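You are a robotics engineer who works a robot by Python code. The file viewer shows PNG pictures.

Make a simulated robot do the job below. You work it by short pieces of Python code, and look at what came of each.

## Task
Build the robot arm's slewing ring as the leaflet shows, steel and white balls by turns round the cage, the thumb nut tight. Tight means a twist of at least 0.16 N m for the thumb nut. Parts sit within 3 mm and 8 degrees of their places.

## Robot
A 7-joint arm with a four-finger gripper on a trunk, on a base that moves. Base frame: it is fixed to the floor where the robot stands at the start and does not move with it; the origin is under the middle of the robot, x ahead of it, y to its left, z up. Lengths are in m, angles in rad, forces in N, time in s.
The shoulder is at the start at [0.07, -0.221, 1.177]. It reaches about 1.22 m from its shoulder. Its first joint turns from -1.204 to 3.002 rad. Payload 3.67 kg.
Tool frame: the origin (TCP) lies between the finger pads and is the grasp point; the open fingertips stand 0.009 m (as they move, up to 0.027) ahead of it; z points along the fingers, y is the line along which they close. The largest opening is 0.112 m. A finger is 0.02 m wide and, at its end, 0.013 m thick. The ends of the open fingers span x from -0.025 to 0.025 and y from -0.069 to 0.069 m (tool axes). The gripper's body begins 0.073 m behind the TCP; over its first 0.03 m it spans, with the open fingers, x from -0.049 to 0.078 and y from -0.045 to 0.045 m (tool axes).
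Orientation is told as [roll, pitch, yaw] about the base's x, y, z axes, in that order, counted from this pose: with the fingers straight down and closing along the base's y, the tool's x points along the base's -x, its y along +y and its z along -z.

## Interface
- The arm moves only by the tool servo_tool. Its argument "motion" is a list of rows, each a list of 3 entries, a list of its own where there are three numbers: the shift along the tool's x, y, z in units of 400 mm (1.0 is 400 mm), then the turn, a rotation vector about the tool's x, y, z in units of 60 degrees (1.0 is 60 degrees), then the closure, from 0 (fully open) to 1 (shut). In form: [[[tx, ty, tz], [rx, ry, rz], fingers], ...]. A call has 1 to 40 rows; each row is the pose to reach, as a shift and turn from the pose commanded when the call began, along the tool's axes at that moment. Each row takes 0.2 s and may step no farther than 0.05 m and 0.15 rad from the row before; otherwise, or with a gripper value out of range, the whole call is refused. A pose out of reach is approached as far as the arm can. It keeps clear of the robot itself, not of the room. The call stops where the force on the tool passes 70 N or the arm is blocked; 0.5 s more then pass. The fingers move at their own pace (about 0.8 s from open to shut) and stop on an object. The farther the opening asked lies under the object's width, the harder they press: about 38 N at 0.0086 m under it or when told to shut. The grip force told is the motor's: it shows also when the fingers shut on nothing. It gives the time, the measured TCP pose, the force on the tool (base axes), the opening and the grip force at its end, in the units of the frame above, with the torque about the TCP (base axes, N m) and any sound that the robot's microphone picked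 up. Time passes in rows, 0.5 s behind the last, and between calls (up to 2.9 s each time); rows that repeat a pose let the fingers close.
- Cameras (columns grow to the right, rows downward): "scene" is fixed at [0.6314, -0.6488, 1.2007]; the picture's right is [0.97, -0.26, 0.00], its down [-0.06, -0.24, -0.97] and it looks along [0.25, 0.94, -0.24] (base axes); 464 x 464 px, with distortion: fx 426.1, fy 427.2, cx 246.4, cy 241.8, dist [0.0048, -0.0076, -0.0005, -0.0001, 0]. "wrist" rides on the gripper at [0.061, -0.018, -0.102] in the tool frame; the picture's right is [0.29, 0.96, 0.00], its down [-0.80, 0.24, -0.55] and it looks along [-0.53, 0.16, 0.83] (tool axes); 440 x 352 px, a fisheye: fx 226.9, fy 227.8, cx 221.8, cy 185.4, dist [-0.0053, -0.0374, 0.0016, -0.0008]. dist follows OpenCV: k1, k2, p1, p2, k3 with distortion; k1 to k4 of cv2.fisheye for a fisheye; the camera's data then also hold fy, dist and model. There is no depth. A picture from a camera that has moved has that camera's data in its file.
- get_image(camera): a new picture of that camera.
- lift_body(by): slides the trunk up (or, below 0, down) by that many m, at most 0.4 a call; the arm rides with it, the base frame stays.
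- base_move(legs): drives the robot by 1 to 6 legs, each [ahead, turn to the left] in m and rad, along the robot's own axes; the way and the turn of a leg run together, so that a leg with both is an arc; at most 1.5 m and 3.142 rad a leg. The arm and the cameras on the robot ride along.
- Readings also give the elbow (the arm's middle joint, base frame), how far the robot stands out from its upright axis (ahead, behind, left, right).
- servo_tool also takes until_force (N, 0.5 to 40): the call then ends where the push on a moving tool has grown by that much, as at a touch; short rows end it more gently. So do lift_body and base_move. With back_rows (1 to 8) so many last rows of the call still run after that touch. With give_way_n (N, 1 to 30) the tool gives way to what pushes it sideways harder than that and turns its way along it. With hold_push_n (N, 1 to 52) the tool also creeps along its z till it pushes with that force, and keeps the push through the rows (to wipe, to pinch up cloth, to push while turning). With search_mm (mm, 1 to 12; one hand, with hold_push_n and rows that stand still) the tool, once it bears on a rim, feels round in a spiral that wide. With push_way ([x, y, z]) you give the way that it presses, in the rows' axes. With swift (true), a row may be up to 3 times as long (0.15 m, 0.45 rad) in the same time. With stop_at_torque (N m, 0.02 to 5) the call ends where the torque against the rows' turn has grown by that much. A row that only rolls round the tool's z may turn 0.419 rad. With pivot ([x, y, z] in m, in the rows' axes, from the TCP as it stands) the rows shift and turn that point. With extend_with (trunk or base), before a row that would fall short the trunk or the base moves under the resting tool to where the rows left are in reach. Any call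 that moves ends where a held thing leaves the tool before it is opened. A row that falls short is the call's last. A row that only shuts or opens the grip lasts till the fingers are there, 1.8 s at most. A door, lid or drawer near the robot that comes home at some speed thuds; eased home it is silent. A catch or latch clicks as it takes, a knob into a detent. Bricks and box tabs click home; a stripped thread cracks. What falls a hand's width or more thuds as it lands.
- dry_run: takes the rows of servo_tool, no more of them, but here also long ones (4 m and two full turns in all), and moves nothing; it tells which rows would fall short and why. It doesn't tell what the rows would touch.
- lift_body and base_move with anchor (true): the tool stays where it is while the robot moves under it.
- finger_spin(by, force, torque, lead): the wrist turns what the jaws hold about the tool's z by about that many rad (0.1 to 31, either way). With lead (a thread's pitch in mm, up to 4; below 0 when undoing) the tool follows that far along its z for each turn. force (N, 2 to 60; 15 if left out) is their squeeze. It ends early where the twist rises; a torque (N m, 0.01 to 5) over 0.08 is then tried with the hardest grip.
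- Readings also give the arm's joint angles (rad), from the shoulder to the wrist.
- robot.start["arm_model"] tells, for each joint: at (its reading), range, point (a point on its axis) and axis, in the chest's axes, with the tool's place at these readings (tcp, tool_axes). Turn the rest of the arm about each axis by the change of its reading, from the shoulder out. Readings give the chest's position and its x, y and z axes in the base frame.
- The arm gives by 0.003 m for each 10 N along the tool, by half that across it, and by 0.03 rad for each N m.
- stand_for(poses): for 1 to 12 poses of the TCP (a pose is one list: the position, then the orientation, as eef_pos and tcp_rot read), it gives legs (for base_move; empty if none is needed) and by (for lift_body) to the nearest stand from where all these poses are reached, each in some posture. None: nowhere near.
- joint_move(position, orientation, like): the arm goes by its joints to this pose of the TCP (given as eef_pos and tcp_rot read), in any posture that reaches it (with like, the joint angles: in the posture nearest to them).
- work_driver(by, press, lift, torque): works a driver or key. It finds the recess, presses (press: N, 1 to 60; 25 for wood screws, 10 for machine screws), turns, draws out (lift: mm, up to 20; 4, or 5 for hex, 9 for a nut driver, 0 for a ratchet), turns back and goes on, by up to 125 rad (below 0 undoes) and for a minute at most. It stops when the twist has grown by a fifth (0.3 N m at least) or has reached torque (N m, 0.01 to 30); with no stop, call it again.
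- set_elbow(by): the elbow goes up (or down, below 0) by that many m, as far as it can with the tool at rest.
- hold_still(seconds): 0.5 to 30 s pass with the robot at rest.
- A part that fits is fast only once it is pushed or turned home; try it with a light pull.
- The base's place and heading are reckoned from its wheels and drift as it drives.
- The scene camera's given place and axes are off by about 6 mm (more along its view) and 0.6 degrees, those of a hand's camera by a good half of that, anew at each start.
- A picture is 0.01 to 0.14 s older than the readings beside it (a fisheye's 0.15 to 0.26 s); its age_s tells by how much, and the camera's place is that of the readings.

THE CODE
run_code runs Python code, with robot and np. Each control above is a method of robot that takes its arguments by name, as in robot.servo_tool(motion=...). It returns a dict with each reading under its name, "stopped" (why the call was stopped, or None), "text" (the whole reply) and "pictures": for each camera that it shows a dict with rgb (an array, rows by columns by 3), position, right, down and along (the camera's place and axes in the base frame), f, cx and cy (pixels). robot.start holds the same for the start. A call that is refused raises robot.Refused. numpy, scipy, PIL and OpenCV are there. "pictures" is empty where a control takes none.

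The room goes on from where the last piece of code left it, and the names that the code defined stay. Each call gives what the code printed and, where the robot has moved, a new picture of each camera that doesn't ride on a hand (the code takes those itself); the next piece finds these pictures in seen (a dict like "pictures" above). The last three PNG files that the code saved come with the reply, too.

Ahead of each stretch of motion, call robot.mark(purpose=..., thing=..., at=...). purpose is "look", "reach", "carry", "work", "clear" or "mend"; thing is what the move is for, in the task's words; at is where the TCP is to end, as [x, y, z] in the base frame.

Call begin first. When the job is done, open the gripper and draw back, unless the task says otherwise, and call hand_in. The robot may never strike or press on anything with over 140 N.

Request:
begin()

```text
The code runs in /workdir/runs/start0.
time: 0.0
eef_pos: [0.4881, 0.2312, 1.2065]
tcp_rot: [-0.001, -0.001, 0.001]
wrist_force: [0.6, -0.3, 0.1]
ft_torque: [-0.01, 0.0, 0.01]
finger_gap: 0.1118
gripper_force: 0.1
joint angles: [2.911, -0.213, 0.817, 1.843, -0.03, -0.988, 0.853]
elbow: [0.2101, -0.085, 1.6624]
trunk travel left (down, up): [-0.625, 0.215]
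robot x, y, heading: [-0.001, 0.0005, -0.002]
stands out: [0.554, 0.28, 0.309, 0.301]
chest position: [0.0002, 0.0013, 1.1773]
chest axes: [[1.0, 0.0, -0.0001], [0.0, 1.0, 0.0], [0.0001, 0.0, 1.0]]
at 0 s; pictures: scene
```

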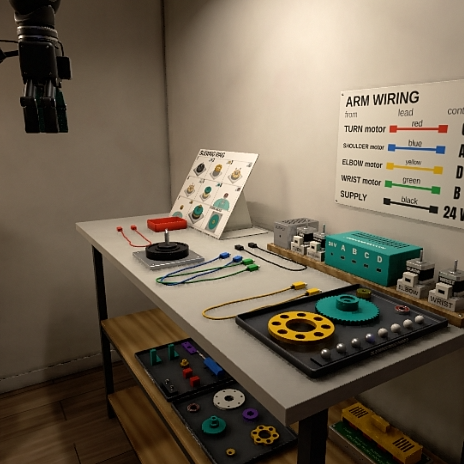

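```python
from PIL import Image
import cv2
print({k:(v if k not in('pictures','text') else None) for k,v in robot.start.items()})
r=robot.get_image(camera='scene')
s=r['pictures']['scene']
print({k:v for k,v in s.items() if k!='rgb'})
Image.fromarray(s['rgb']).resize((1392,1392),Image.LANCZOS).save('s.png')
r=robot.get_image(camera='wrist')
w=r['pictures']['wrist']
print({k:v for k,v in w.items() if k!='rgb'})
Image.fromarray(w['rgb']).resize((1320,1056),Image.LANCZOS).save('w.png')
```

```text
{'stopped': None, 'text': None, 'time': 0.0, 'eef_pos': [0.4881, 0.2312, 1.2065], 'tcp_rot': [-0.001, -0.001, 0.001], 'wrist_force': [0.6, -0.3, 0.1], 'ft_torque': [-0.01, 0.0, 0.01], 'finger_gap': 0.1118, 'gripper_force': 0.1, 'joint angles': [2.911, -0.213, 0.817, 1.843, -0.03, -0.988, 0.853], 'elbow': [0.2101, -0.085, 1.6624], 'trunk travel left (down, up)': [-0.625, 0.215], 'robot x, y, heading': [-0.001, 0.0005, -0.002], 'stands out': [0.554, 0.28, 0.309, 0.301], 'chest position': [0.0002, 0.0013, 1.1773], 'chest axes': [[1.0, 0.0, -0.0001], [0.0, 1.0, 0.0], [0.0001, 0.0, 1.0]], 'pictures': None, 'arm_model': {'at': [2.91173, -0.21258, 0.81681, 1.84342, -0.03037, -0.98768, 0.85416], 'range': [[-1.15192, 2.96706], [-0.40143, 2.56563], [-2.56563, 2.56563], [0.03491, 2.51327], [-2.86234, 2.86234], [-2.00713, 2.00713], [-3.00197, 3.00197]], 'point': [[0.0699, -0.1361, 0.0001], [0.0699, -0.2214, 0.0001], [0.1046, -0.1885, 0.1486], [0.2087, -0.0856, 0.4839], [0.307, 0.0255, 0.4298], [0.4859, 0.2309, 0.25], [0.4859, 0.2309, 0.195]], 'axis': [[0.0, -1.0, 0.0], [0.9737, 0.0, -0.2277], [0.2226, 0.211, 0.9518], [-0.7427, 0.6691, 0.0253], [0.5483, 0.6294, -0.5507], [0.7541, -0.6568, 0.0001], [0.0001, -0.0001, -1.0]], 'slides': [False, False, False, False, False, False, False], 'tcp': [0.4859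, 0.2309, 0.0285], 'tool_axes': [[-1.0, 0.0, -0.0001], [0.0, 1.0, -0.0001], [0.0001, -0.0001, -1.0]]}}
{'position': array([ 0.6314, -0.6488,  1.2007]), 'right': array([ 0.966 , -0.2585,  0.    ]), 'down': array([-0.0631, -0.2357, -0.9698]), 'along': array([ 0.2507,  0.9368, -0.244 ]), 'f': 426.1, 'cx': 246.4, 'cy': 241.8, 'fy': 427.2, 'dist': array([ 0.0048, -0.0076, -0.0005, -0.0001,  0.    ]), 'model': 'radial', 'age_s': 0.04}
{'position': array([0.4252, 0.2119, 1.3078]), 'right': array([-2.898e-01,  9.571e-01,  2.000e-04]), 'down': array([0.7971, 0.2411, 0.5537]), 'along': array([ 0.5299,  0.1607, -0.8327]), 'f': 226.9, 'cx': 221.8, 'cy': 185.4, 'fy': 227.8, 'dist': array([-0.0053, -0.0374,  0.0016, -0.0008]), 'model': 'fisheye', 'age_s': 0.198}
at 0 s; pictures: s.png, w.png
```

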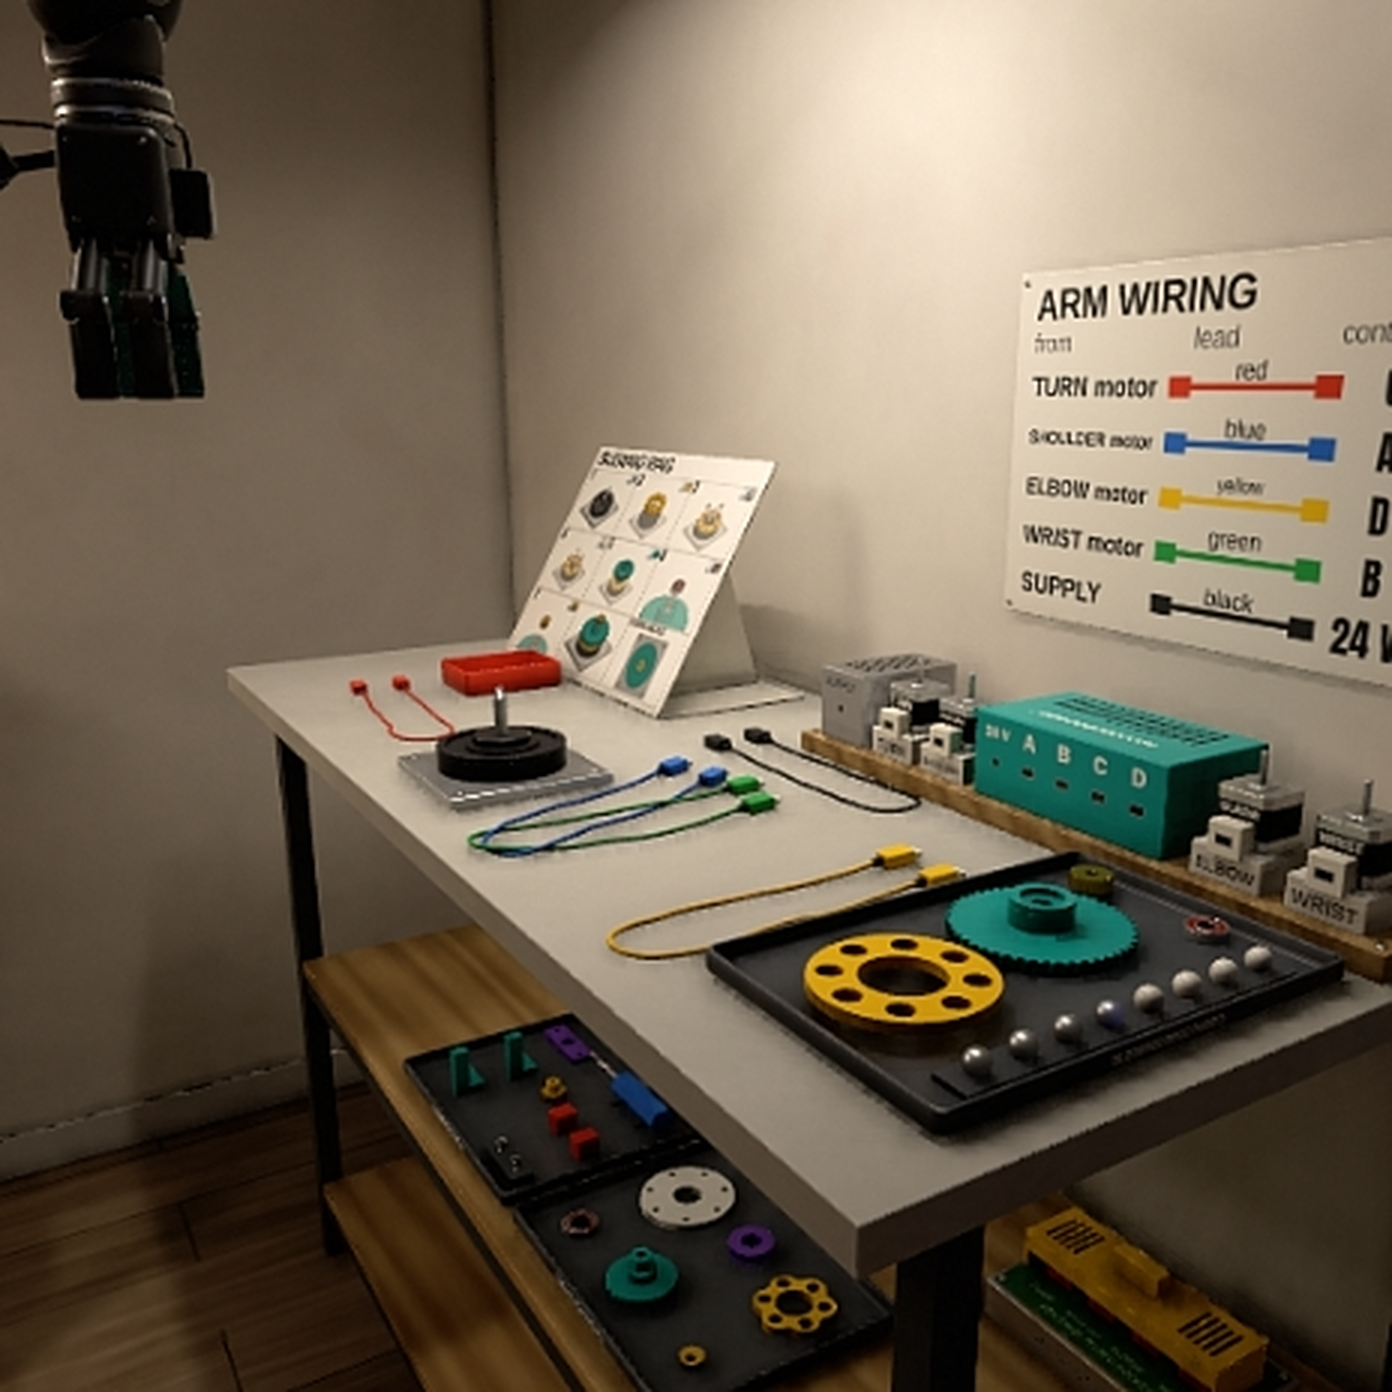

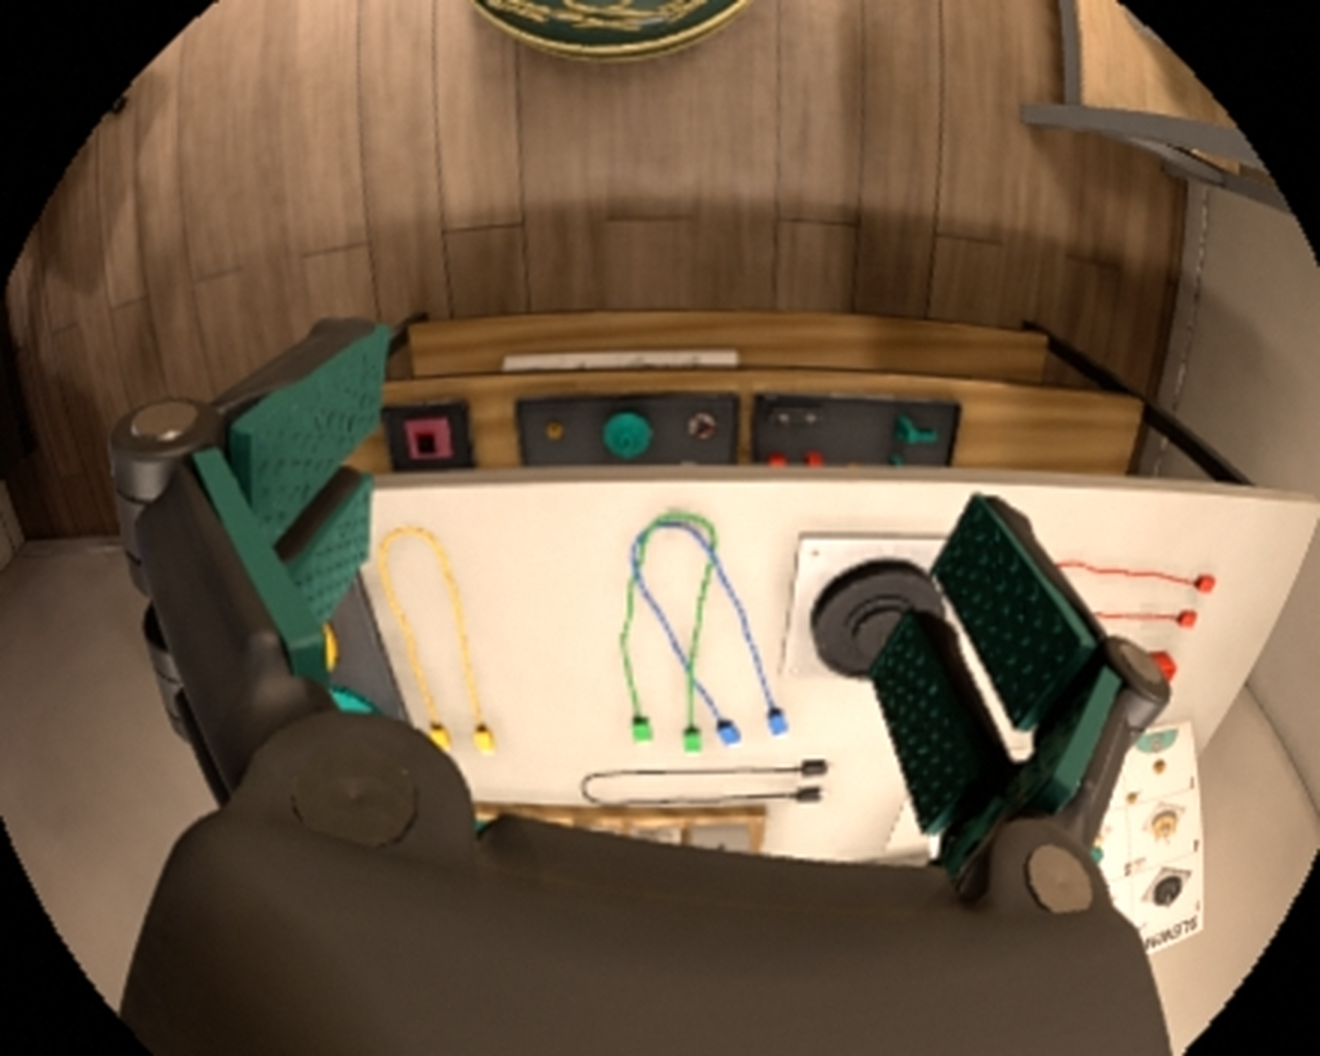

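```python
from scipy.spatial.transform import Rotation as Rot
def grab(cam,n=1):
    ims=[];p=None
    for i in range(n):
        p=robot.get_image(camera=cam)['pictures'][cam]
        ims.append(p['rgb'].astype(float))
    p=dict(p); p['rgb']=np.mean(ims,0).clip(0,255).astype(np.uint8); p['f32']=np.mean(ims,0)
    return p
def crop(p,box,sc,name,gamma=1.0):
    im=p['rgb'] if isinstance(p,dict) else p
    x0,y0,x1,y1=box
    a=im[y0:y1,x0:x1].astype(float)
    a=(255*(a/255)**gamma).astype(np.uint8)
    Image.fromarray(a).resize((int((x1-x0)*sc),int((y1-y0)*sc)),Image.BICUBIC).save(name)
def ray(p,u,v):
    K=np.array([[p['f'],0,p['cx']],[0,p['fy'],p['cy']],[0,0,1.]])
    pt=np.array([[[u,v]]],float)
    if p['model']=='fisheye': x,y=cv2.fisheye.undistortPoints(pt,K,np.array(p['dist'],float))[0,0]
    else: x,y=cv2.undistortPoints(pt,K,np.array(p['dist'],float))[0,0]
    d=x*np.array(p['right'])+y*np.array(p['down'])+np.array(p['along'])
    return np.array(p['position']),d/np.linalg.norm(d)
def onz(p,u,v,z):
    o,d=ray(p,u,v); return o+d*(z-o[2])/d[2]
def proj(p,P):
    P=np.atleast_2d(P)-np.array(p['position'])
    R=np.array([p['right'],p['down'],p['along']])
    c=P@R.T
    K=np.array([[p['f'],0,p['cx']],[0,p['fy'],p['cy']],[0,0,1.]])
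    if p['model']=='fisheye':
        r=np.hypot(c[:,0],c[:,1]); th=np.arctan2(r,c[:,2]); k=p['dist']
        thd=th*(1+k[0]*th**2+k[1]*th**4+k[2]*th**6+k[3]*th**8)
        s=thd/np.maximum(r,1e-12)
        return np.stack([p['f']*c[:,0]*s+p['cx'],p['fy']*c[:,1]*s+p['cy']],1)
    return cv2.projectPoints(c.reshape(-1,1,3),np.zeros(3),np.zeros(3),K,np.array(p['dist'],float))[0][:,0]
def tri(obs):
    A=np.zeros((3,3));b=np.zeros(3)
    rs=[ray(*o) for o in obs]
    for o,d in rs:
        M=np.eye(3)-np.outer(d,d);A+=M;b+=M@o
    P=np.linalg.solve(A,b)
    return P,[float(np.linalg.norm((np.eye(3)-np.outer(d,d))@(P-o))) for o,d in rs]
S0=grab('scene',12); W0=grab('wrist',8)
crop(S0,(160,140,270,250),12,'a.png')
crop(S0,(228,275,456,385),6,'b.png',0.7)
crop(S0,(120,205,220,280),12,'c.png',0.7)
```

```text
at 0 s; pictures: a.png, b.png, c.png
```

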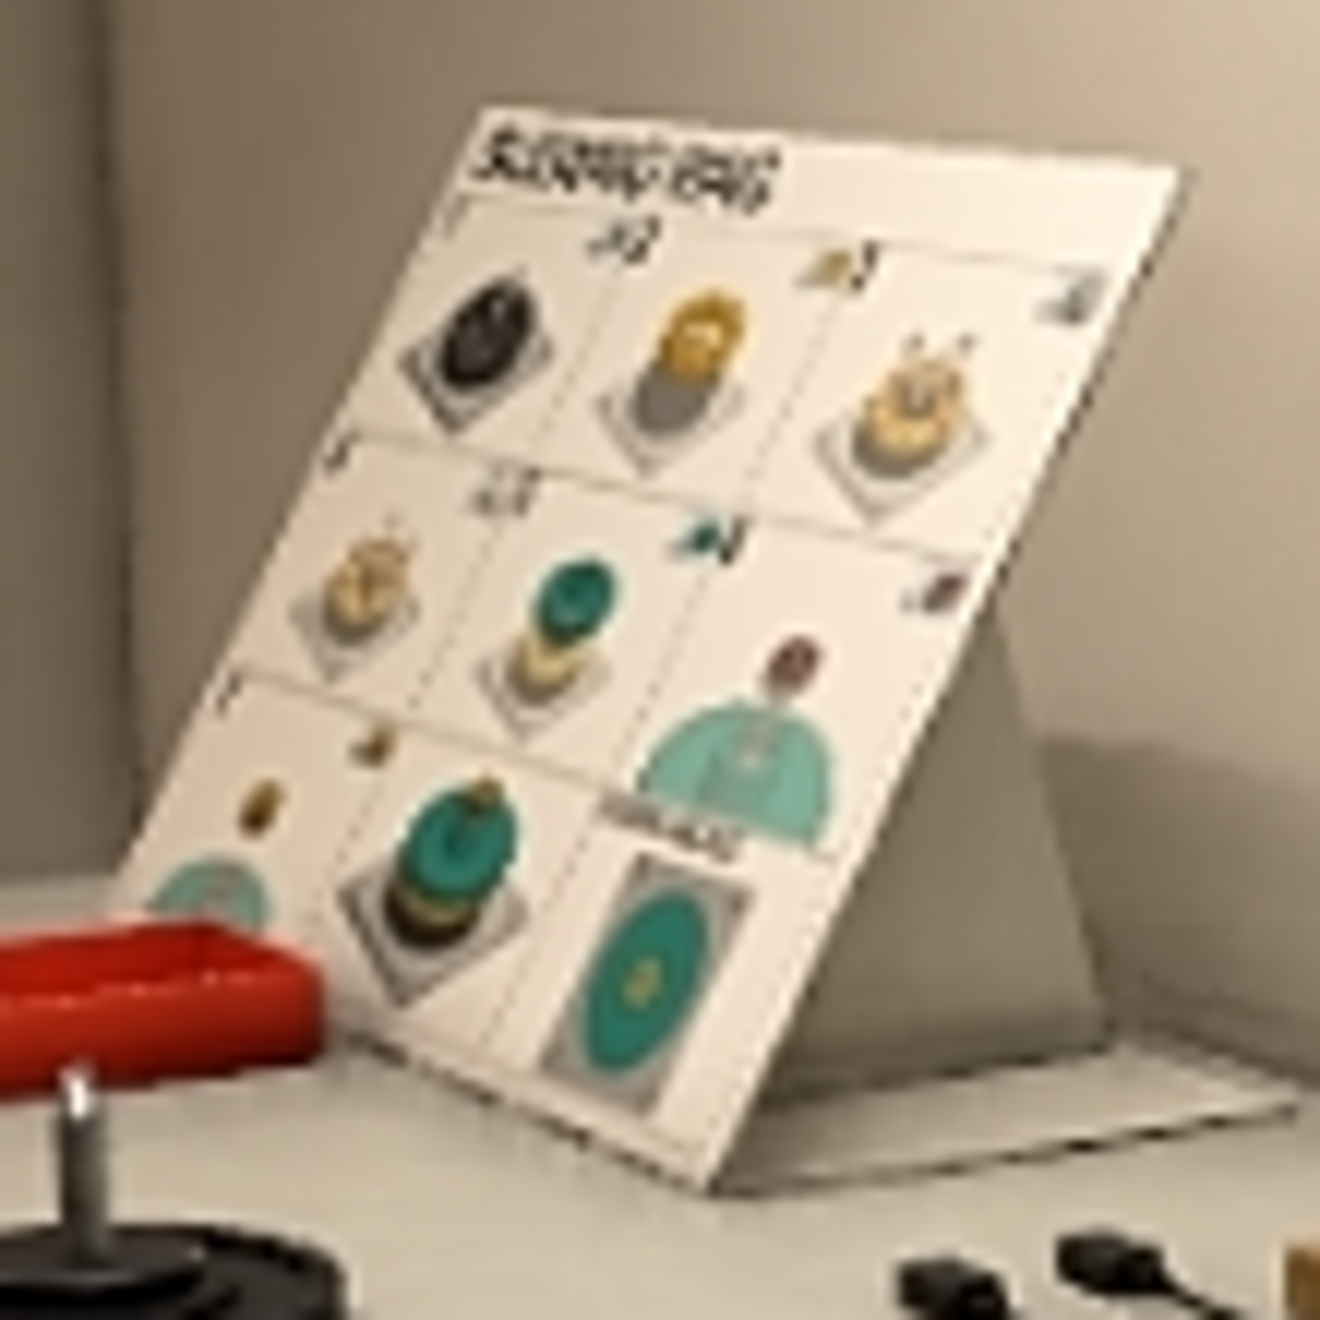

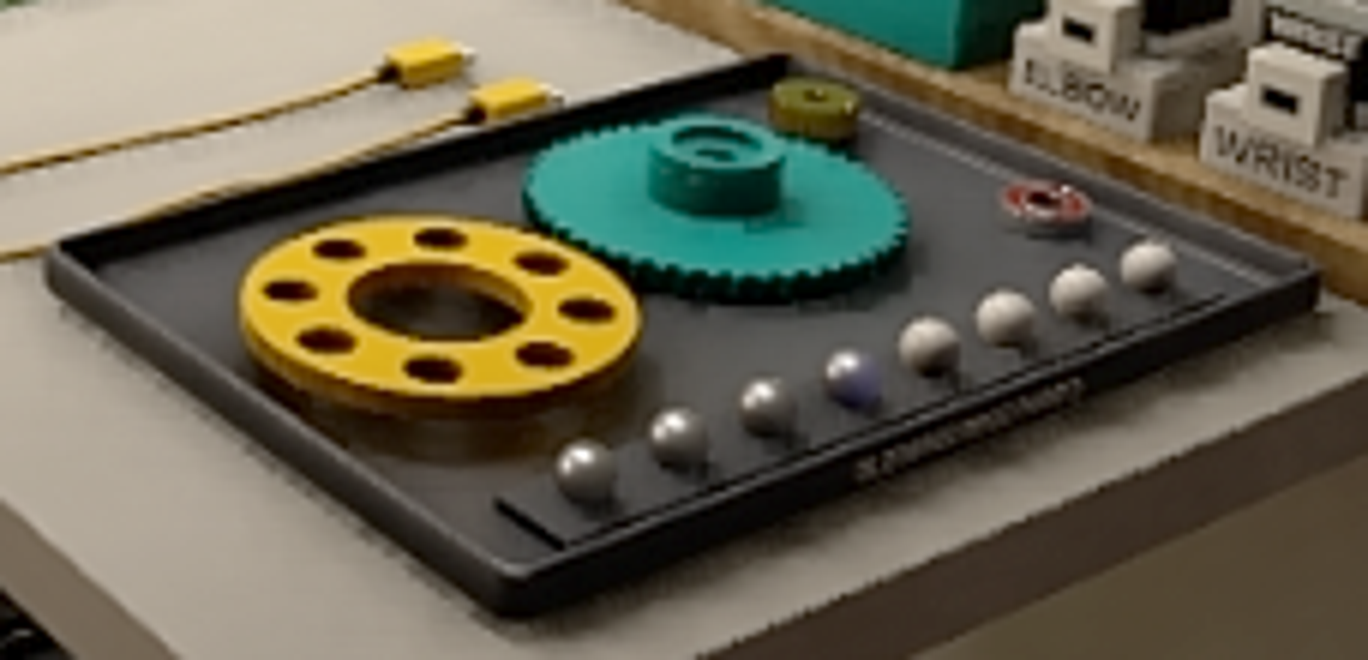

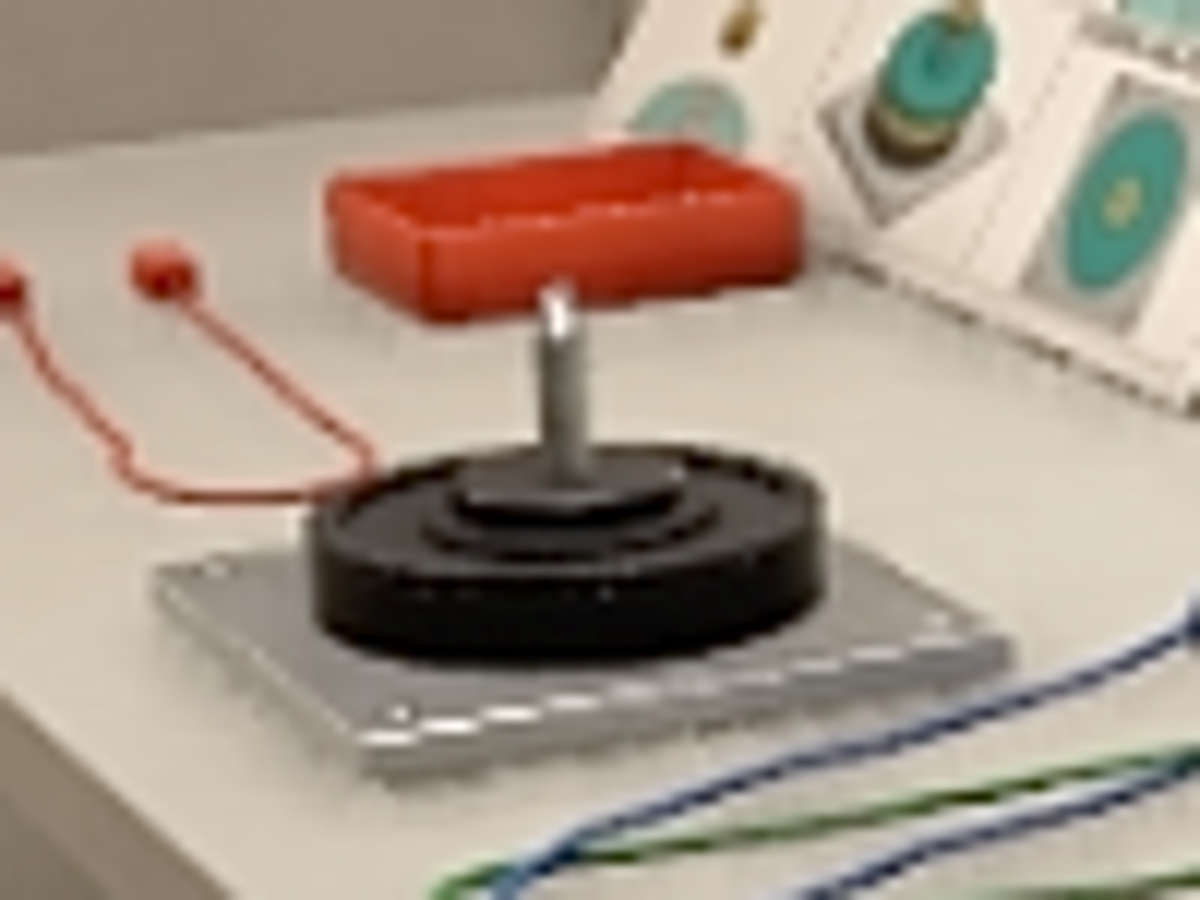

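```python
def U(X,Y,sc=3,o=(0,0)): return ((X+0.5)/sc-0.5+o[0],(Y+0.5)/sc-0.5+o[1])
pairs=[((897,856),(484,738)),((940,876),(438,738)),((743,786),(692,740)),((757,803),(641,730)),((675,766),(776,720)),((712,776),(729,733)),((717,741),(814,767)),((757,735),(809,794)),((359,688),(1205,582)),((402,682),(1186,618)),((452,803),(800,537))]
for a,b in pairs:
    P,e=tri([(S0,*U(*a)),(W0,*U(*b))]);print(P.round(4),np.round(e,4))
crop(W0,(340,220,420,330),12,'a.png')
crop(W0,(250,160,350,260),12,'b.png',0.7)
```

```text
[0.9706 0.1849 0.872 ] [0.0065 0.0065]
[0.9854 0.138  0.8732] [0.005 0.005]
[0.9055 0.3825 0.8734] [0.0067 0.0067]
[0.904  0.3307 0.8743] [0.0062 0.0062]
[0.8581 0.4509 0.8748] [0.0087 0.0087]
[0.8848 0.413  0.8751] [0.0071 0.0071]
[0.9145 0.5184 0.8766] [0.0092 0.0092]
[0.9599 0.5345 0.8757] [0.0088 0.0088]
[0.573  0.834  0.8843] [0.0081 0.0081]
[0.6196 0.8417 0.8859] [0.0095 0.0095]
[0.6577 0.3874 0.8788] [0.0054 0.0054]
at 0 s; pictures: a.png, b.png
```

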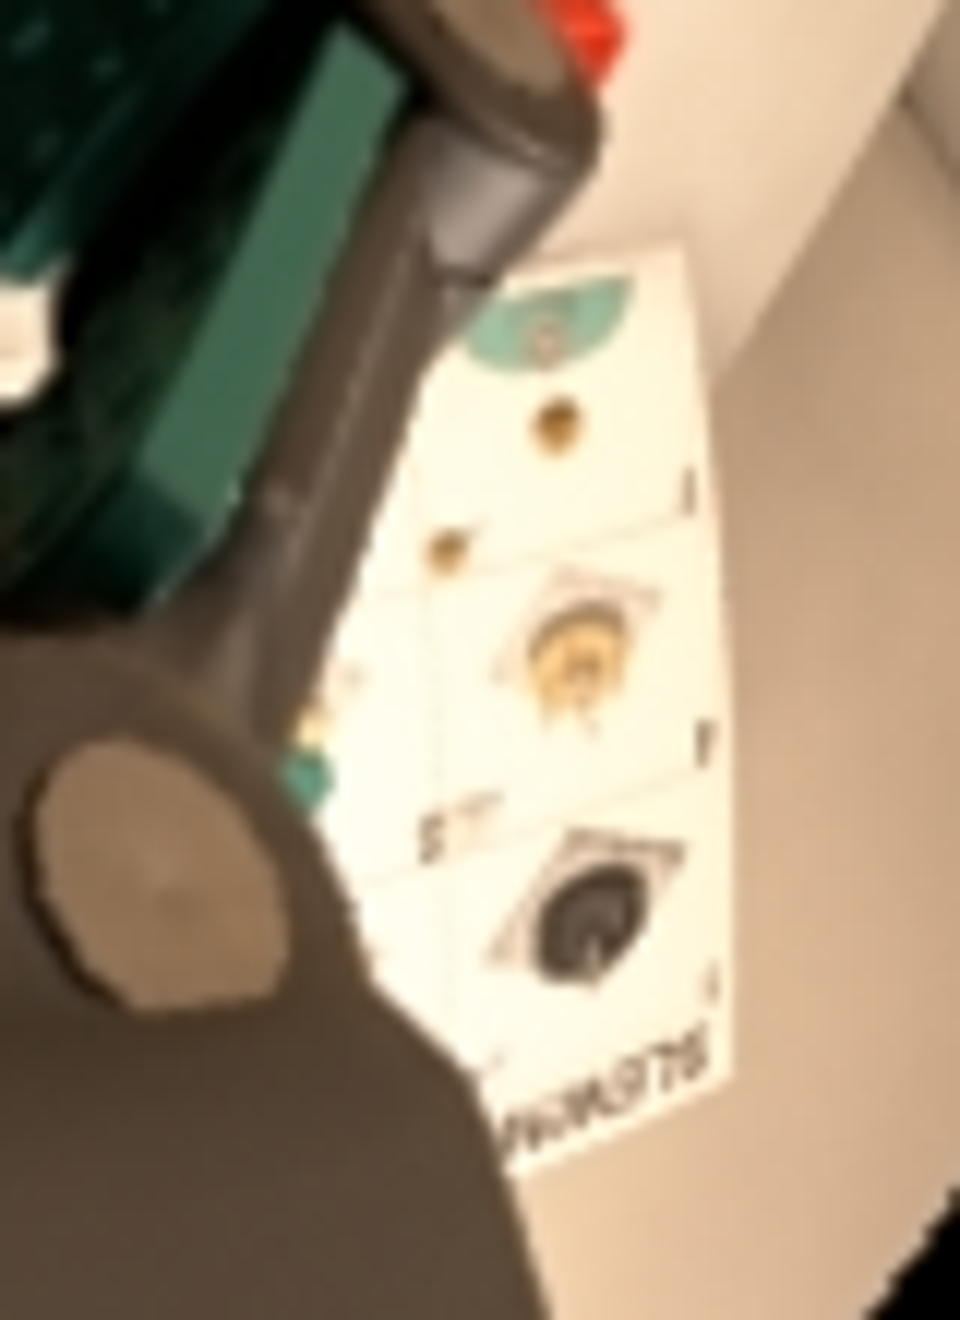

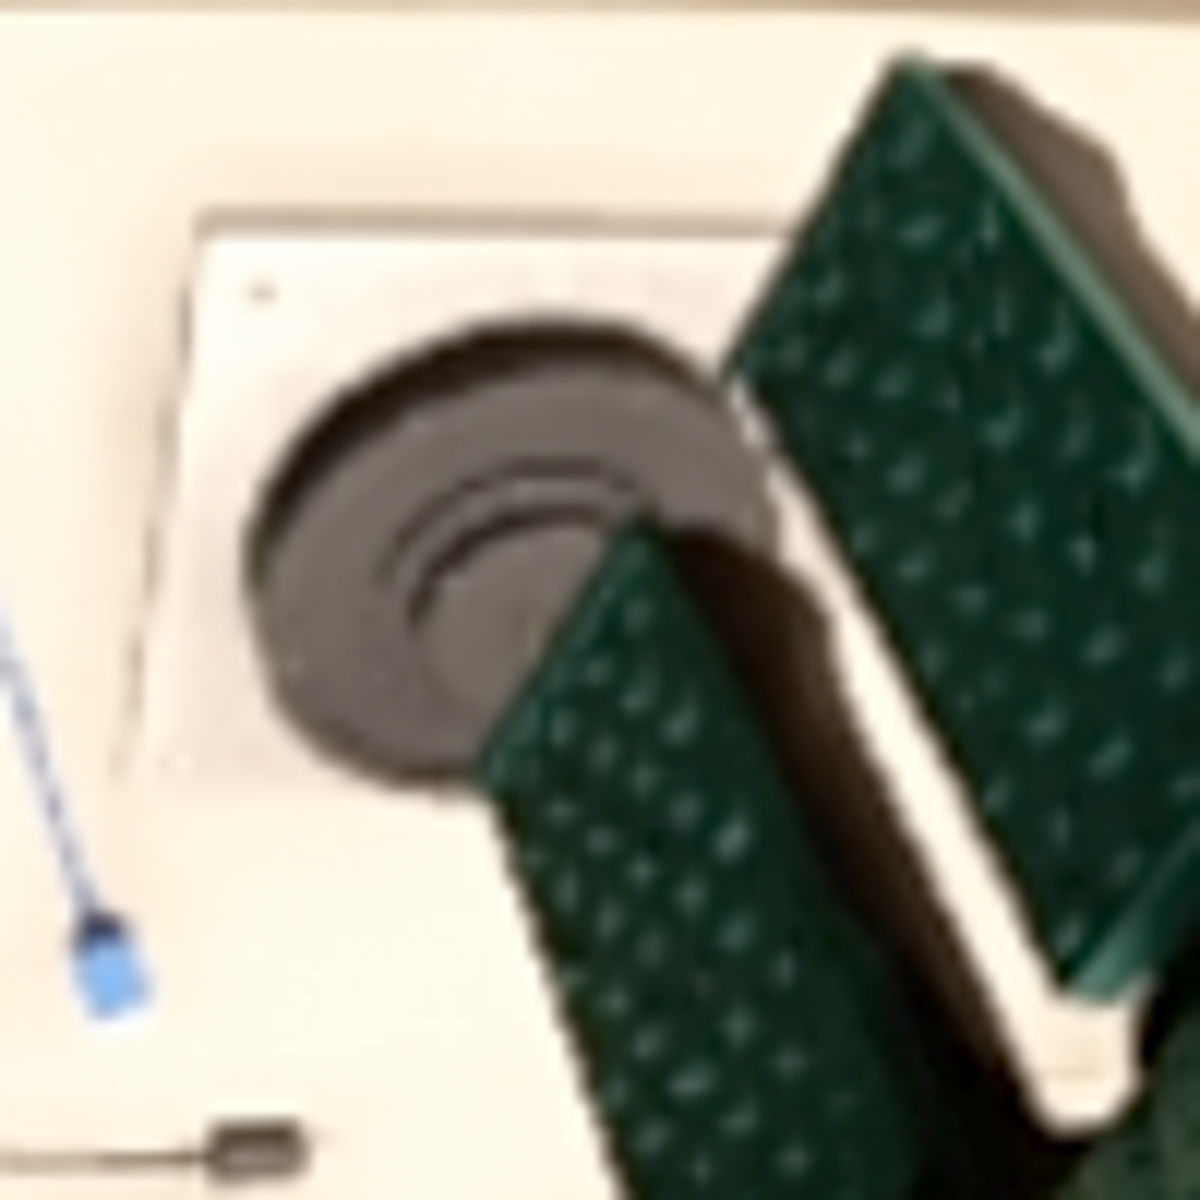

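```python
zt=0.868
for n,a,z in [('frontfar',(228,668),zt),('frontnear',(860,1225),zt),('nearback',(1390,1005),zt),('plateA',(452,812),zt),('plateB',(612,778),zt),('plateC',(400,765),zt),
  ('trayA',(707,975),zt),('trayB',(945,1135),zt),('trayC',(1345,985),zt),('trayD',(1075,855),zt+0.015),('leafBR',(657,715),zt),('leafBL',(505,652),zt)]:
    print(n,onz(S0,*U(*a),z).round(3))
o=(228,275)
for n,a,z in [('cage',(440,302),zt+0.012),('cageL',(238,300),zt+0.012),('cageR',(643,315),zt+0.012),('gear',(715,200),zt+0.015),('gearL',(522,190),zt+0.012),('gearR',(912,225),zt+0.012),('nut',(815,97),zt+0.018),('nutL',(770,100),zt+0.018),('nutR',(860,103),zt+0.018),('brg',(1046,200),zt+0.01),('brgL',(1002,200),zt+0.01),('brgR',(1090,203),zt+0.01),
  ('b0',(585,470),zt+0.014),('b1',(678,437),zt+0.014),('b2',(768,406),zt+0.014),('b3',(852,377),zt+0.014),('b4',(930,347),zt+0.014),('b5',(1005,318),zt+0.014),('b6',(1078,292),zt+0.014),('b7',(1148,266),zt+0.014),('b0L',(555,470),zt+0.014),('b0R',(616,470),zt+0.014)]:
    print(n,onz(S0,*U(*a,6,o),z).round(4))
print('axis',onz(S0,*U(568,590,12,(120,205)),zt+0.008), onz(S0,*U(310,590,12,(120,205)),zt+0.008),onz(S0,*U(828,580,12,(120,205)),zt+0.008))
print(tri([(S0,*U(600,447)),(W0,*U(1203,925))]))
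print(tri([(S0,*U(505,650)),(W0,*U(1190,722))]))
print([m for m in dir(robot) if not m.startswith('_')])
```

```text
frontfar [0.41  1.1   0.868]
frontnear [ 0.801 -0.209  0.868]
nearback [ 1.164 -0.097  0.868]
plateA [0.662 0.406 0.868]
plateB [0.809 0.472 0.868]
plateC [0.621 0.567 0.868]
trayA [0.796 0.042 0.868]
trayB [ 0.863 -0.156  0.868]
trayC [ 1.157 -0.069  0.868]
trayD [1.094 0.138 0.883]
leafBR [0.898 0.702 0.868]
leafBL [0.767 1.12  0.868]
cage [ 0.8997 -0.013   0.88  ]
cageL [0.8435 0.0034 0.88  ]
cageR [ 0.9527 -0.0361  0.88  ]
gear [1.009  0.0279 0.883 ]
gearL [0.9566 0.0577 0.88  ]
gearR [1.0623e+00 6.0000e-04 8.8000e-01]
nut [1.0822 0.0945 0.886 ]
nutL [1.0657 0.0959 0.886 ]
nutR [1.0941 0.0853 0.886 ]
brg [1.1173 0.0111 0.878 ]
brgL [1.1037 0.0148 0.878 ]
brgR [1.1294 0.0054 0.878 ]
b0 [ 0.8964 -0.1172  0.882 ]
b1 [ 0.9269 -0.1077  0.882 ]
b2 [ 0.9577 -0.0985  0.882 ]
b3 [ 0.9879 -0.0894  0.882 ]
b4 [ 1.0183 -0.0789  0.882 ]
b5 [ 1.0491 -0.0682  0.882 ]
b6 [ 1.0796 -0.0586  0.882 ]
b7 [ 1.1107 -0.0483  0.882 ]
b0L [ 0.8891 -0.1153  0.882 ]
b0R [ 0.9039 -0.1192  0.882 ]
axis [0.71368179 0.52335035 0.876     ] [0.65532907 0.53892904 0.876     ] [0.77364411 0.51631927 0.876     ]
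(array([0.89253275, 1.06869404, 1.13195573]), [0.015071069149815673, 0.015071069149815656])
(array([0.75300621, 1.01637762, 0.88398015]), [0.008866623312709087, 0.008866623312709083])
['Refused', 'start']
at 0 s; pictures: none, as the robot has not moved
```

```python
R0=np.diag([-1.,1,-1])
def Rof(rpy): return Rot.from_euler('xyz',rpy).as_matrix()@R0
def rpyof(R): return Rot.from_matrix(R@R0).as_euler('xyz')
def Rz(a): return Rot.from_euler('z',a).as_matrix()
AM=robot.start['arm_model']
def fk(q):
    R=np.eye(3);t=np.zeros(3);pts=[]
    for i in range(7):
        p=np.array(AM['point'][i]);a=np.array(AM['axis'][i]);a=a/np.linalg.norm(a)
        pts.append(R@p+t)
        Ri=Rot.from_rotvec(a*(q[i]-AM['at'][i])).as_matrix()
        t=t+R@(p-Ri@p);R=R@Ri
    return R@np.array(AM['tcp'])+t, R@np.array(AM['tool_axes']).T, pts
p0=np.array(robot.start['eef_pos']);Rs=Rof(robot.start['tcp_rot'])
def row(pc,Rc,p,R,g):
    return [list(map(float,Rc.T@(np.array(p)-pc)/0.4)),list(map(float,Rot.from_matrix(Rc.T@R).as_rotvec()/(np.pi/3))),float(g)]
d,th=0.27,0.4
bp=np.array([d/th*np.sin(th),d/th*(1-np.cos(th)),0])
T={'asm':([0.714,0.523,0.91],0.293),'cage':([0.90,-0.013,0.9],0.293),'b0':([0.896,-0.117,0.9],0.293),'b7':([1.11,-0.048,0.9],0.293),'nut':([1.082,0.095,0.9],0.293),'brg':([1.117,0.011,0.9],0.293)}
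print(robot.stand_for(poses=[list(p)+[0,0,y] for p,y in T.values()]))
for n,(p,y) in T.items():
    pp=Rz(-th)@(np.array(p)-bp)
    r=robot.dry_run(motion=[row(p0,Rs,pp,Rof([0,0,y-th]),0)])
    print(n,pp.round(3),r['text'][:400])
```

```text
{'stopped': None, 'text': 'legs: [[0.0, 0.244], [0.3092, 0.0], [0.0, -0.244]]\nby: 0.0', 'legs': [[0.0, 0.244], [0.3092, 0.0], [0.0, -0.244]], 'by': 0.0, 'pictures': {}}
asm [0.598 0.257 0.91 ] every row is in reach
cage [ 0.561 -0.309  0.9  ] every row is in reach
b0 [ 0.517 -0.403  0.9  ] every row is in reach
b7 [ 0.741 -0.423  0.9  ] every row is in reach
nut [ 0.771 -0.281  0.9  ] every row is in reach
brg [ 0.77  -0.372  0.9  ] every row is in reach
at 0 s; pictures: scene
```

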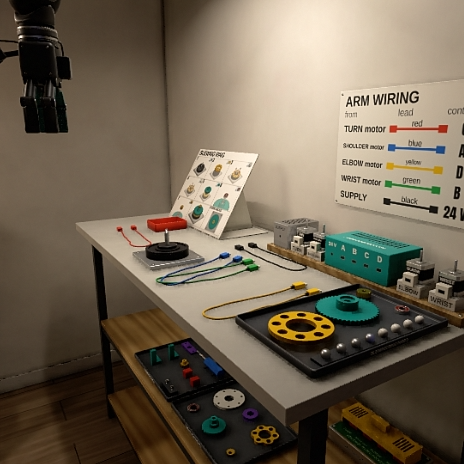

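```python
LOG=[]
def show(r,keys=('time','eef_pos','tcp_rot','wrist_force','ft_torque','finger_gap','gripper_force','joint angles','stopped')):
    print({k:r.get(k) for k in keys})
robot.mark(purpose='reach',thing='slewing ring parts on the bench',at=[0.623,0.456,1.206])
r=robot.base_move(legs=[[0.27,0.4]])
print(r['text'])
last=r
W1=grab('wrist',4); S1=grab('scene',4)
print({k:v for k,v in W1.items() if k not in('rgb','f32')})
print({k:v for k,v in S1.items() if k not in('rgb','f32')})
crop(W1,(0,0,440,352),3,'w.png');crop(S1,(0,0,464,464),3,'s.png')
```

```text
time: 2.5
eef_pos: [0.6242, 0.4532, 1.2061]
tcp_rot: [0.0, 0.0, 0.392]
wrist_force: [-0.6, -0.1, 1.6]
ft_torque: [0.02, -0.02, -0.01]
finger_gap: 0.1118
gripper_force: 0.2
joint angles: [2.911, -0.213, 0.817, 1.843, -0.03, -0.988, 0.855]
elbow: [0.4864, 0.0519, 1.659]
trunk travel left (down, up): [-0.625, 0.215]
robot x, y, heading: [0.2665, 0.0546, 0.389]
stands out: [0.553, 0.28, 0.309, 0.301]
chest position: [0.264, 0.0524, 1.1788]
chest axes: [[0.9239, 0.3826, 0.0002], [-0.3826, 0.9239, 0.0002], [-0.0001, -0.0003, 1.0]]
{'position': array([0.5748, 0.4125, 1.308 ]), 'right': array([-6.330e-01,  7.741e-01, -6.000e-04]), 'down': array([0.6444, 0.5272, 0.5539]), 'along': array([ 0.4291,  0.3502, -0.8326]), 'f': 226.9, 'cx': 221.8, 'cy': 185.4, 'fy': 227.8, 'dist': array([-0.0053, -0.0374,  0.0016, -0.0008]), 'model': 'fisheye', 'age_s': 0.217}
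{'position': array([ 0.6314, -0.6488,  1.2007]), 'right': array([ 0.966 , -0.2585,  0.    ]), 'down': array([-0.0631, -0.2357, -0.9698]), 'along': array([ 0.2507,  0.9368, -0.244 ]), 'f': 426.1, 'cx': 246.4, 'cy': 241.8, 'fy': 427.2, 'dist': array([ 0.0048, -0.0076, -0.0005, -0.0001,  0.    ]), 'model': 'radial', 'age_s': 0.025}
at 2 s; pictures: scene, w.png, s.png
```

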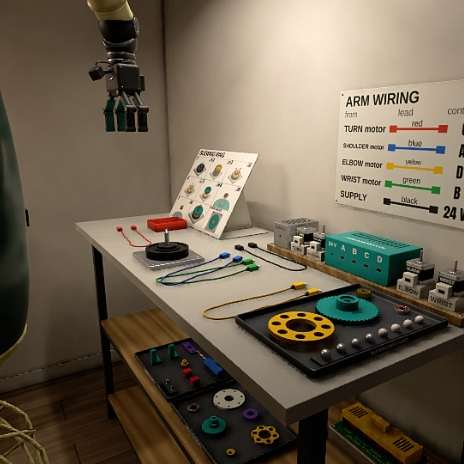

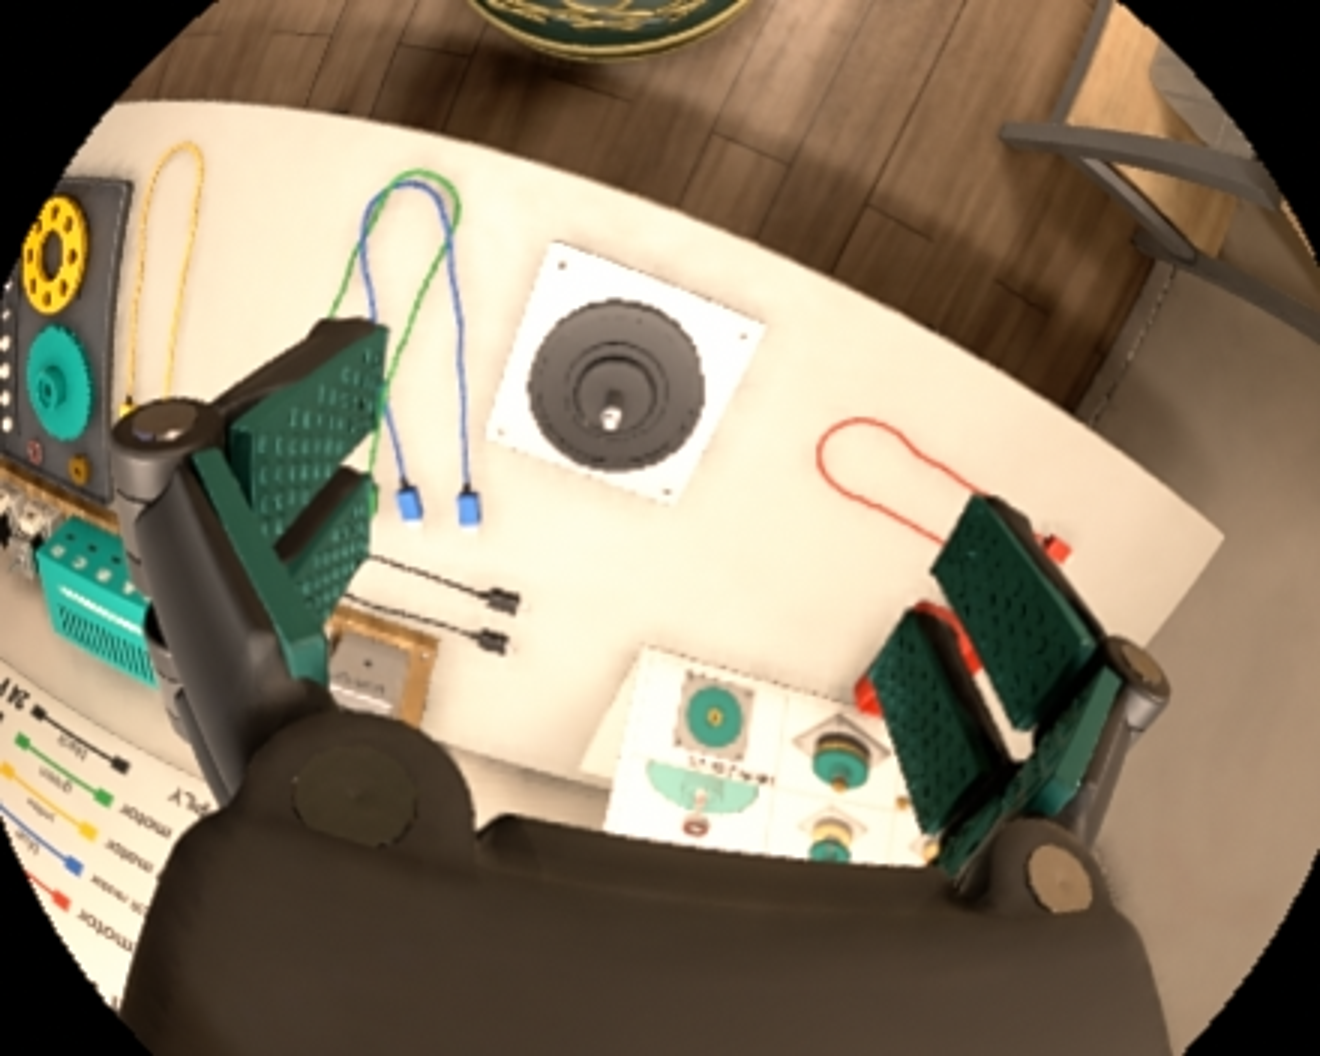

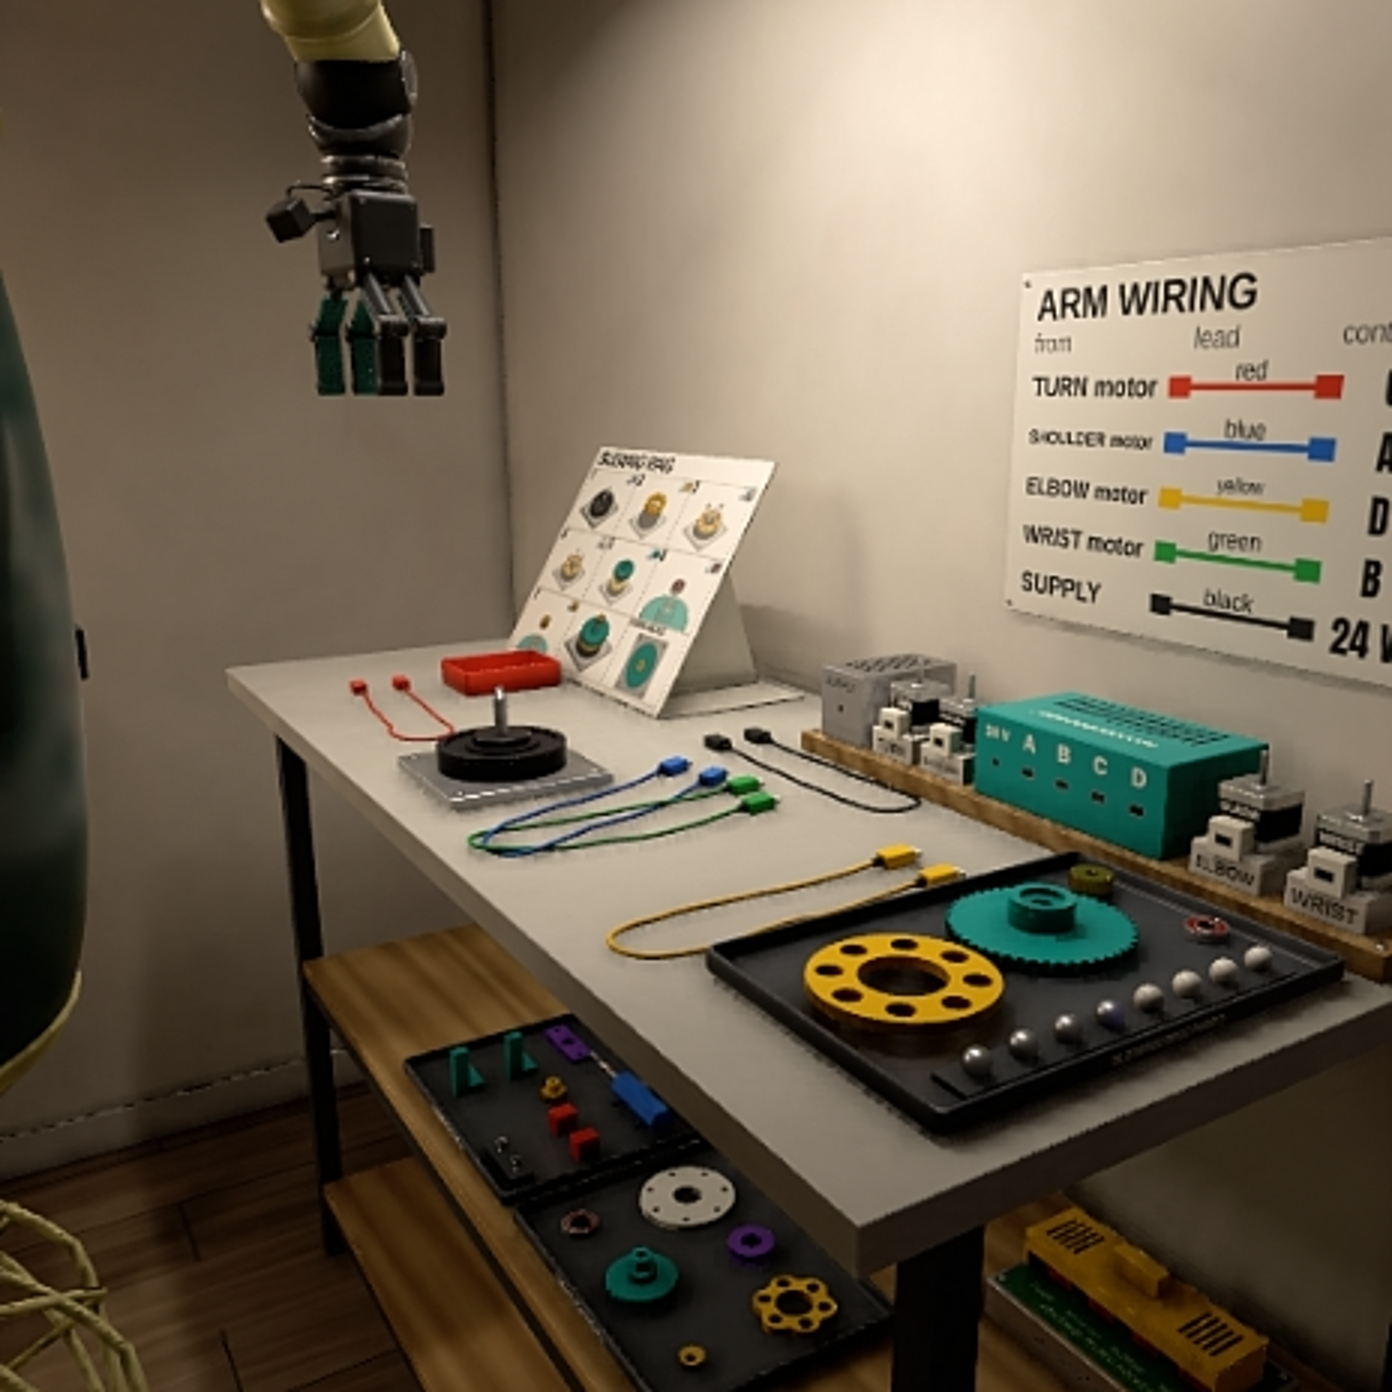

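```python
def cam_from_tool(p,R,like=None):
    c=dict(like or W1)
    c['position']=p+R@CAMP; M=R@CAMR
    c['right'],c['down'],c['along']=M[:,0],M[:,1],M[:,2]
    return c
def camR(c): return np.array([c['right'],c['down'],c['along']]).T
pe=np.array(last['eef_pos']);Re=Rof(last['tcp_rot'])
for W,rr in ((W0,robot.start),(W1,last)):
    R_=Rof(rr['tcp_rot']);print(R_.T@(W['position']-np.array(rr['eef_pos'])),'\n',(R_.T@camR(W)).T.round(4))
CAMP=np.array([0.061,-0.018,-0.102]); CAMR=Re.T@camR(W1)
BR=tri([(S0,*U(657,715)),(W1,*U(645,647))]);print(BR)
print('bolt tip',tri([(S0,*U(558,290,12,(120,205))),(W1,*U(610,420))]))
for a,b in [((675,766),(469,507)),((712,776),(409,502)),((717,741),(503,600)),((757,735),(492,640)),((228,668),(1223,538)),((452,803),(553,243)),((400,755),(766,323)),((612,770),(487,438)),((904,975),(55,255)),((1091,876),(79,468)),((1207,925),(35,451))]:
    print(tri([(S0,*U(*a)),(W1,*U(*b))]))
for a,b in [((776,720),(469,507)),((729,733),(409,502)),((814,767),(503,600)),((809,794),(492,640)),((800,537),(553,243)),((1205,582),(1057,549))]:
    print('ww',tri([(W0,*U(*a)),(W1,*U(*b))]))
```

```text
[ 0.06281794 -0.01933844 -0.10134358] 
 [[ 0.2888  0.9574 -0.0014]
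 [-0.7979  0.2397 -0.5531]
 [-0.5292  0.161   0.8331]]
[ 0.06120178 -0.01874013 -0.1019    ] 
 [[ 2.892e-01  9.572e-01  6.000e-04]
 [-7.969e-01  2.410e-01 -5.539e-01]
 [-5.303e-01  1.597e-01  8.326e-01]]
(array([0.88066837, 0.63583161, 0.88163215]), [0.004781901180518746, 0.004781901180519019])
bolt tip (array([0.70860947, 0.47873795, 0.95622606]), [0.003056608870794978, 0.0030566088707949966])
(array([0.86022644, 0.45126031, 0.87847374]), [0.004688717572706408, 0.004688717572706217])
(array([0.88565123, 0.41068115, 0.87878223]), [0.0040946814667640555, 0.0040946814667641145])
(array([0.91616698, 0.5170823 , 0.88099664]), [0.004901544685172848, 0.004901544685172693])
(array([0.96076305, 0.5320811 , 0.87992963]), [0.005106842270429033, 0.005106842270428775])
(array([0.42565136, 0.9984376 , 0.88672578]), [0.0030847587978556907, 0.003084758797855687])
(array([0.66107475, 0.39114861, 0.88030556]), [0.0012979158618993908, 0.0012979158618995601])
(array([0.61887962, 0.52635925, 0.88818914]), [0.003491475241948618, 0.0034914752419484196])
(array([0.79954664, 0.4323618 , 0.885139  ]), [0.004078502856868697, 0.0040785028568686285])
(array([ 0.89238641, -0.02289568,  0.88300099]), [0.004086609453001636, 0.004086609453001739])
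(array([1.07617703, 0.0886247 , 0.88374189]), [0.003637717804995106, 0.003637717804995113])
(array([1.11107571, 0.00496685, 0.87861262]), [0.002875387521782394, 0.00287538752178251])
ww (array([0.86363661, 0.45416441, 0.86012776]), [0.0028949785519390226, 0.0028949785519389063])
ww (array([0.8843916 , 0.41220575, 0.86912746]), [0.0029220838922185306, 0.0029220838922184226])
ww (array([0.92086976, 0.52246157, 0.86224743]), [0.003487572682942367, 0.003487572682942245])
ww (array([0.96351815, 0.53671624, 0.86484279]), [0.003298042068429374, 0.003298042068429649])
ww (array([0.66179169, 0.39127028, 0.86265398]), [0.0017607804272527679, 0.0017607804272530491])
ww (array([0.57788532, 0.87860783, 0.8474653 ]), [0.0019368001287196662, 0.0019368001287197588])
at 2 s; pictures: none, as the robot has not moved
```

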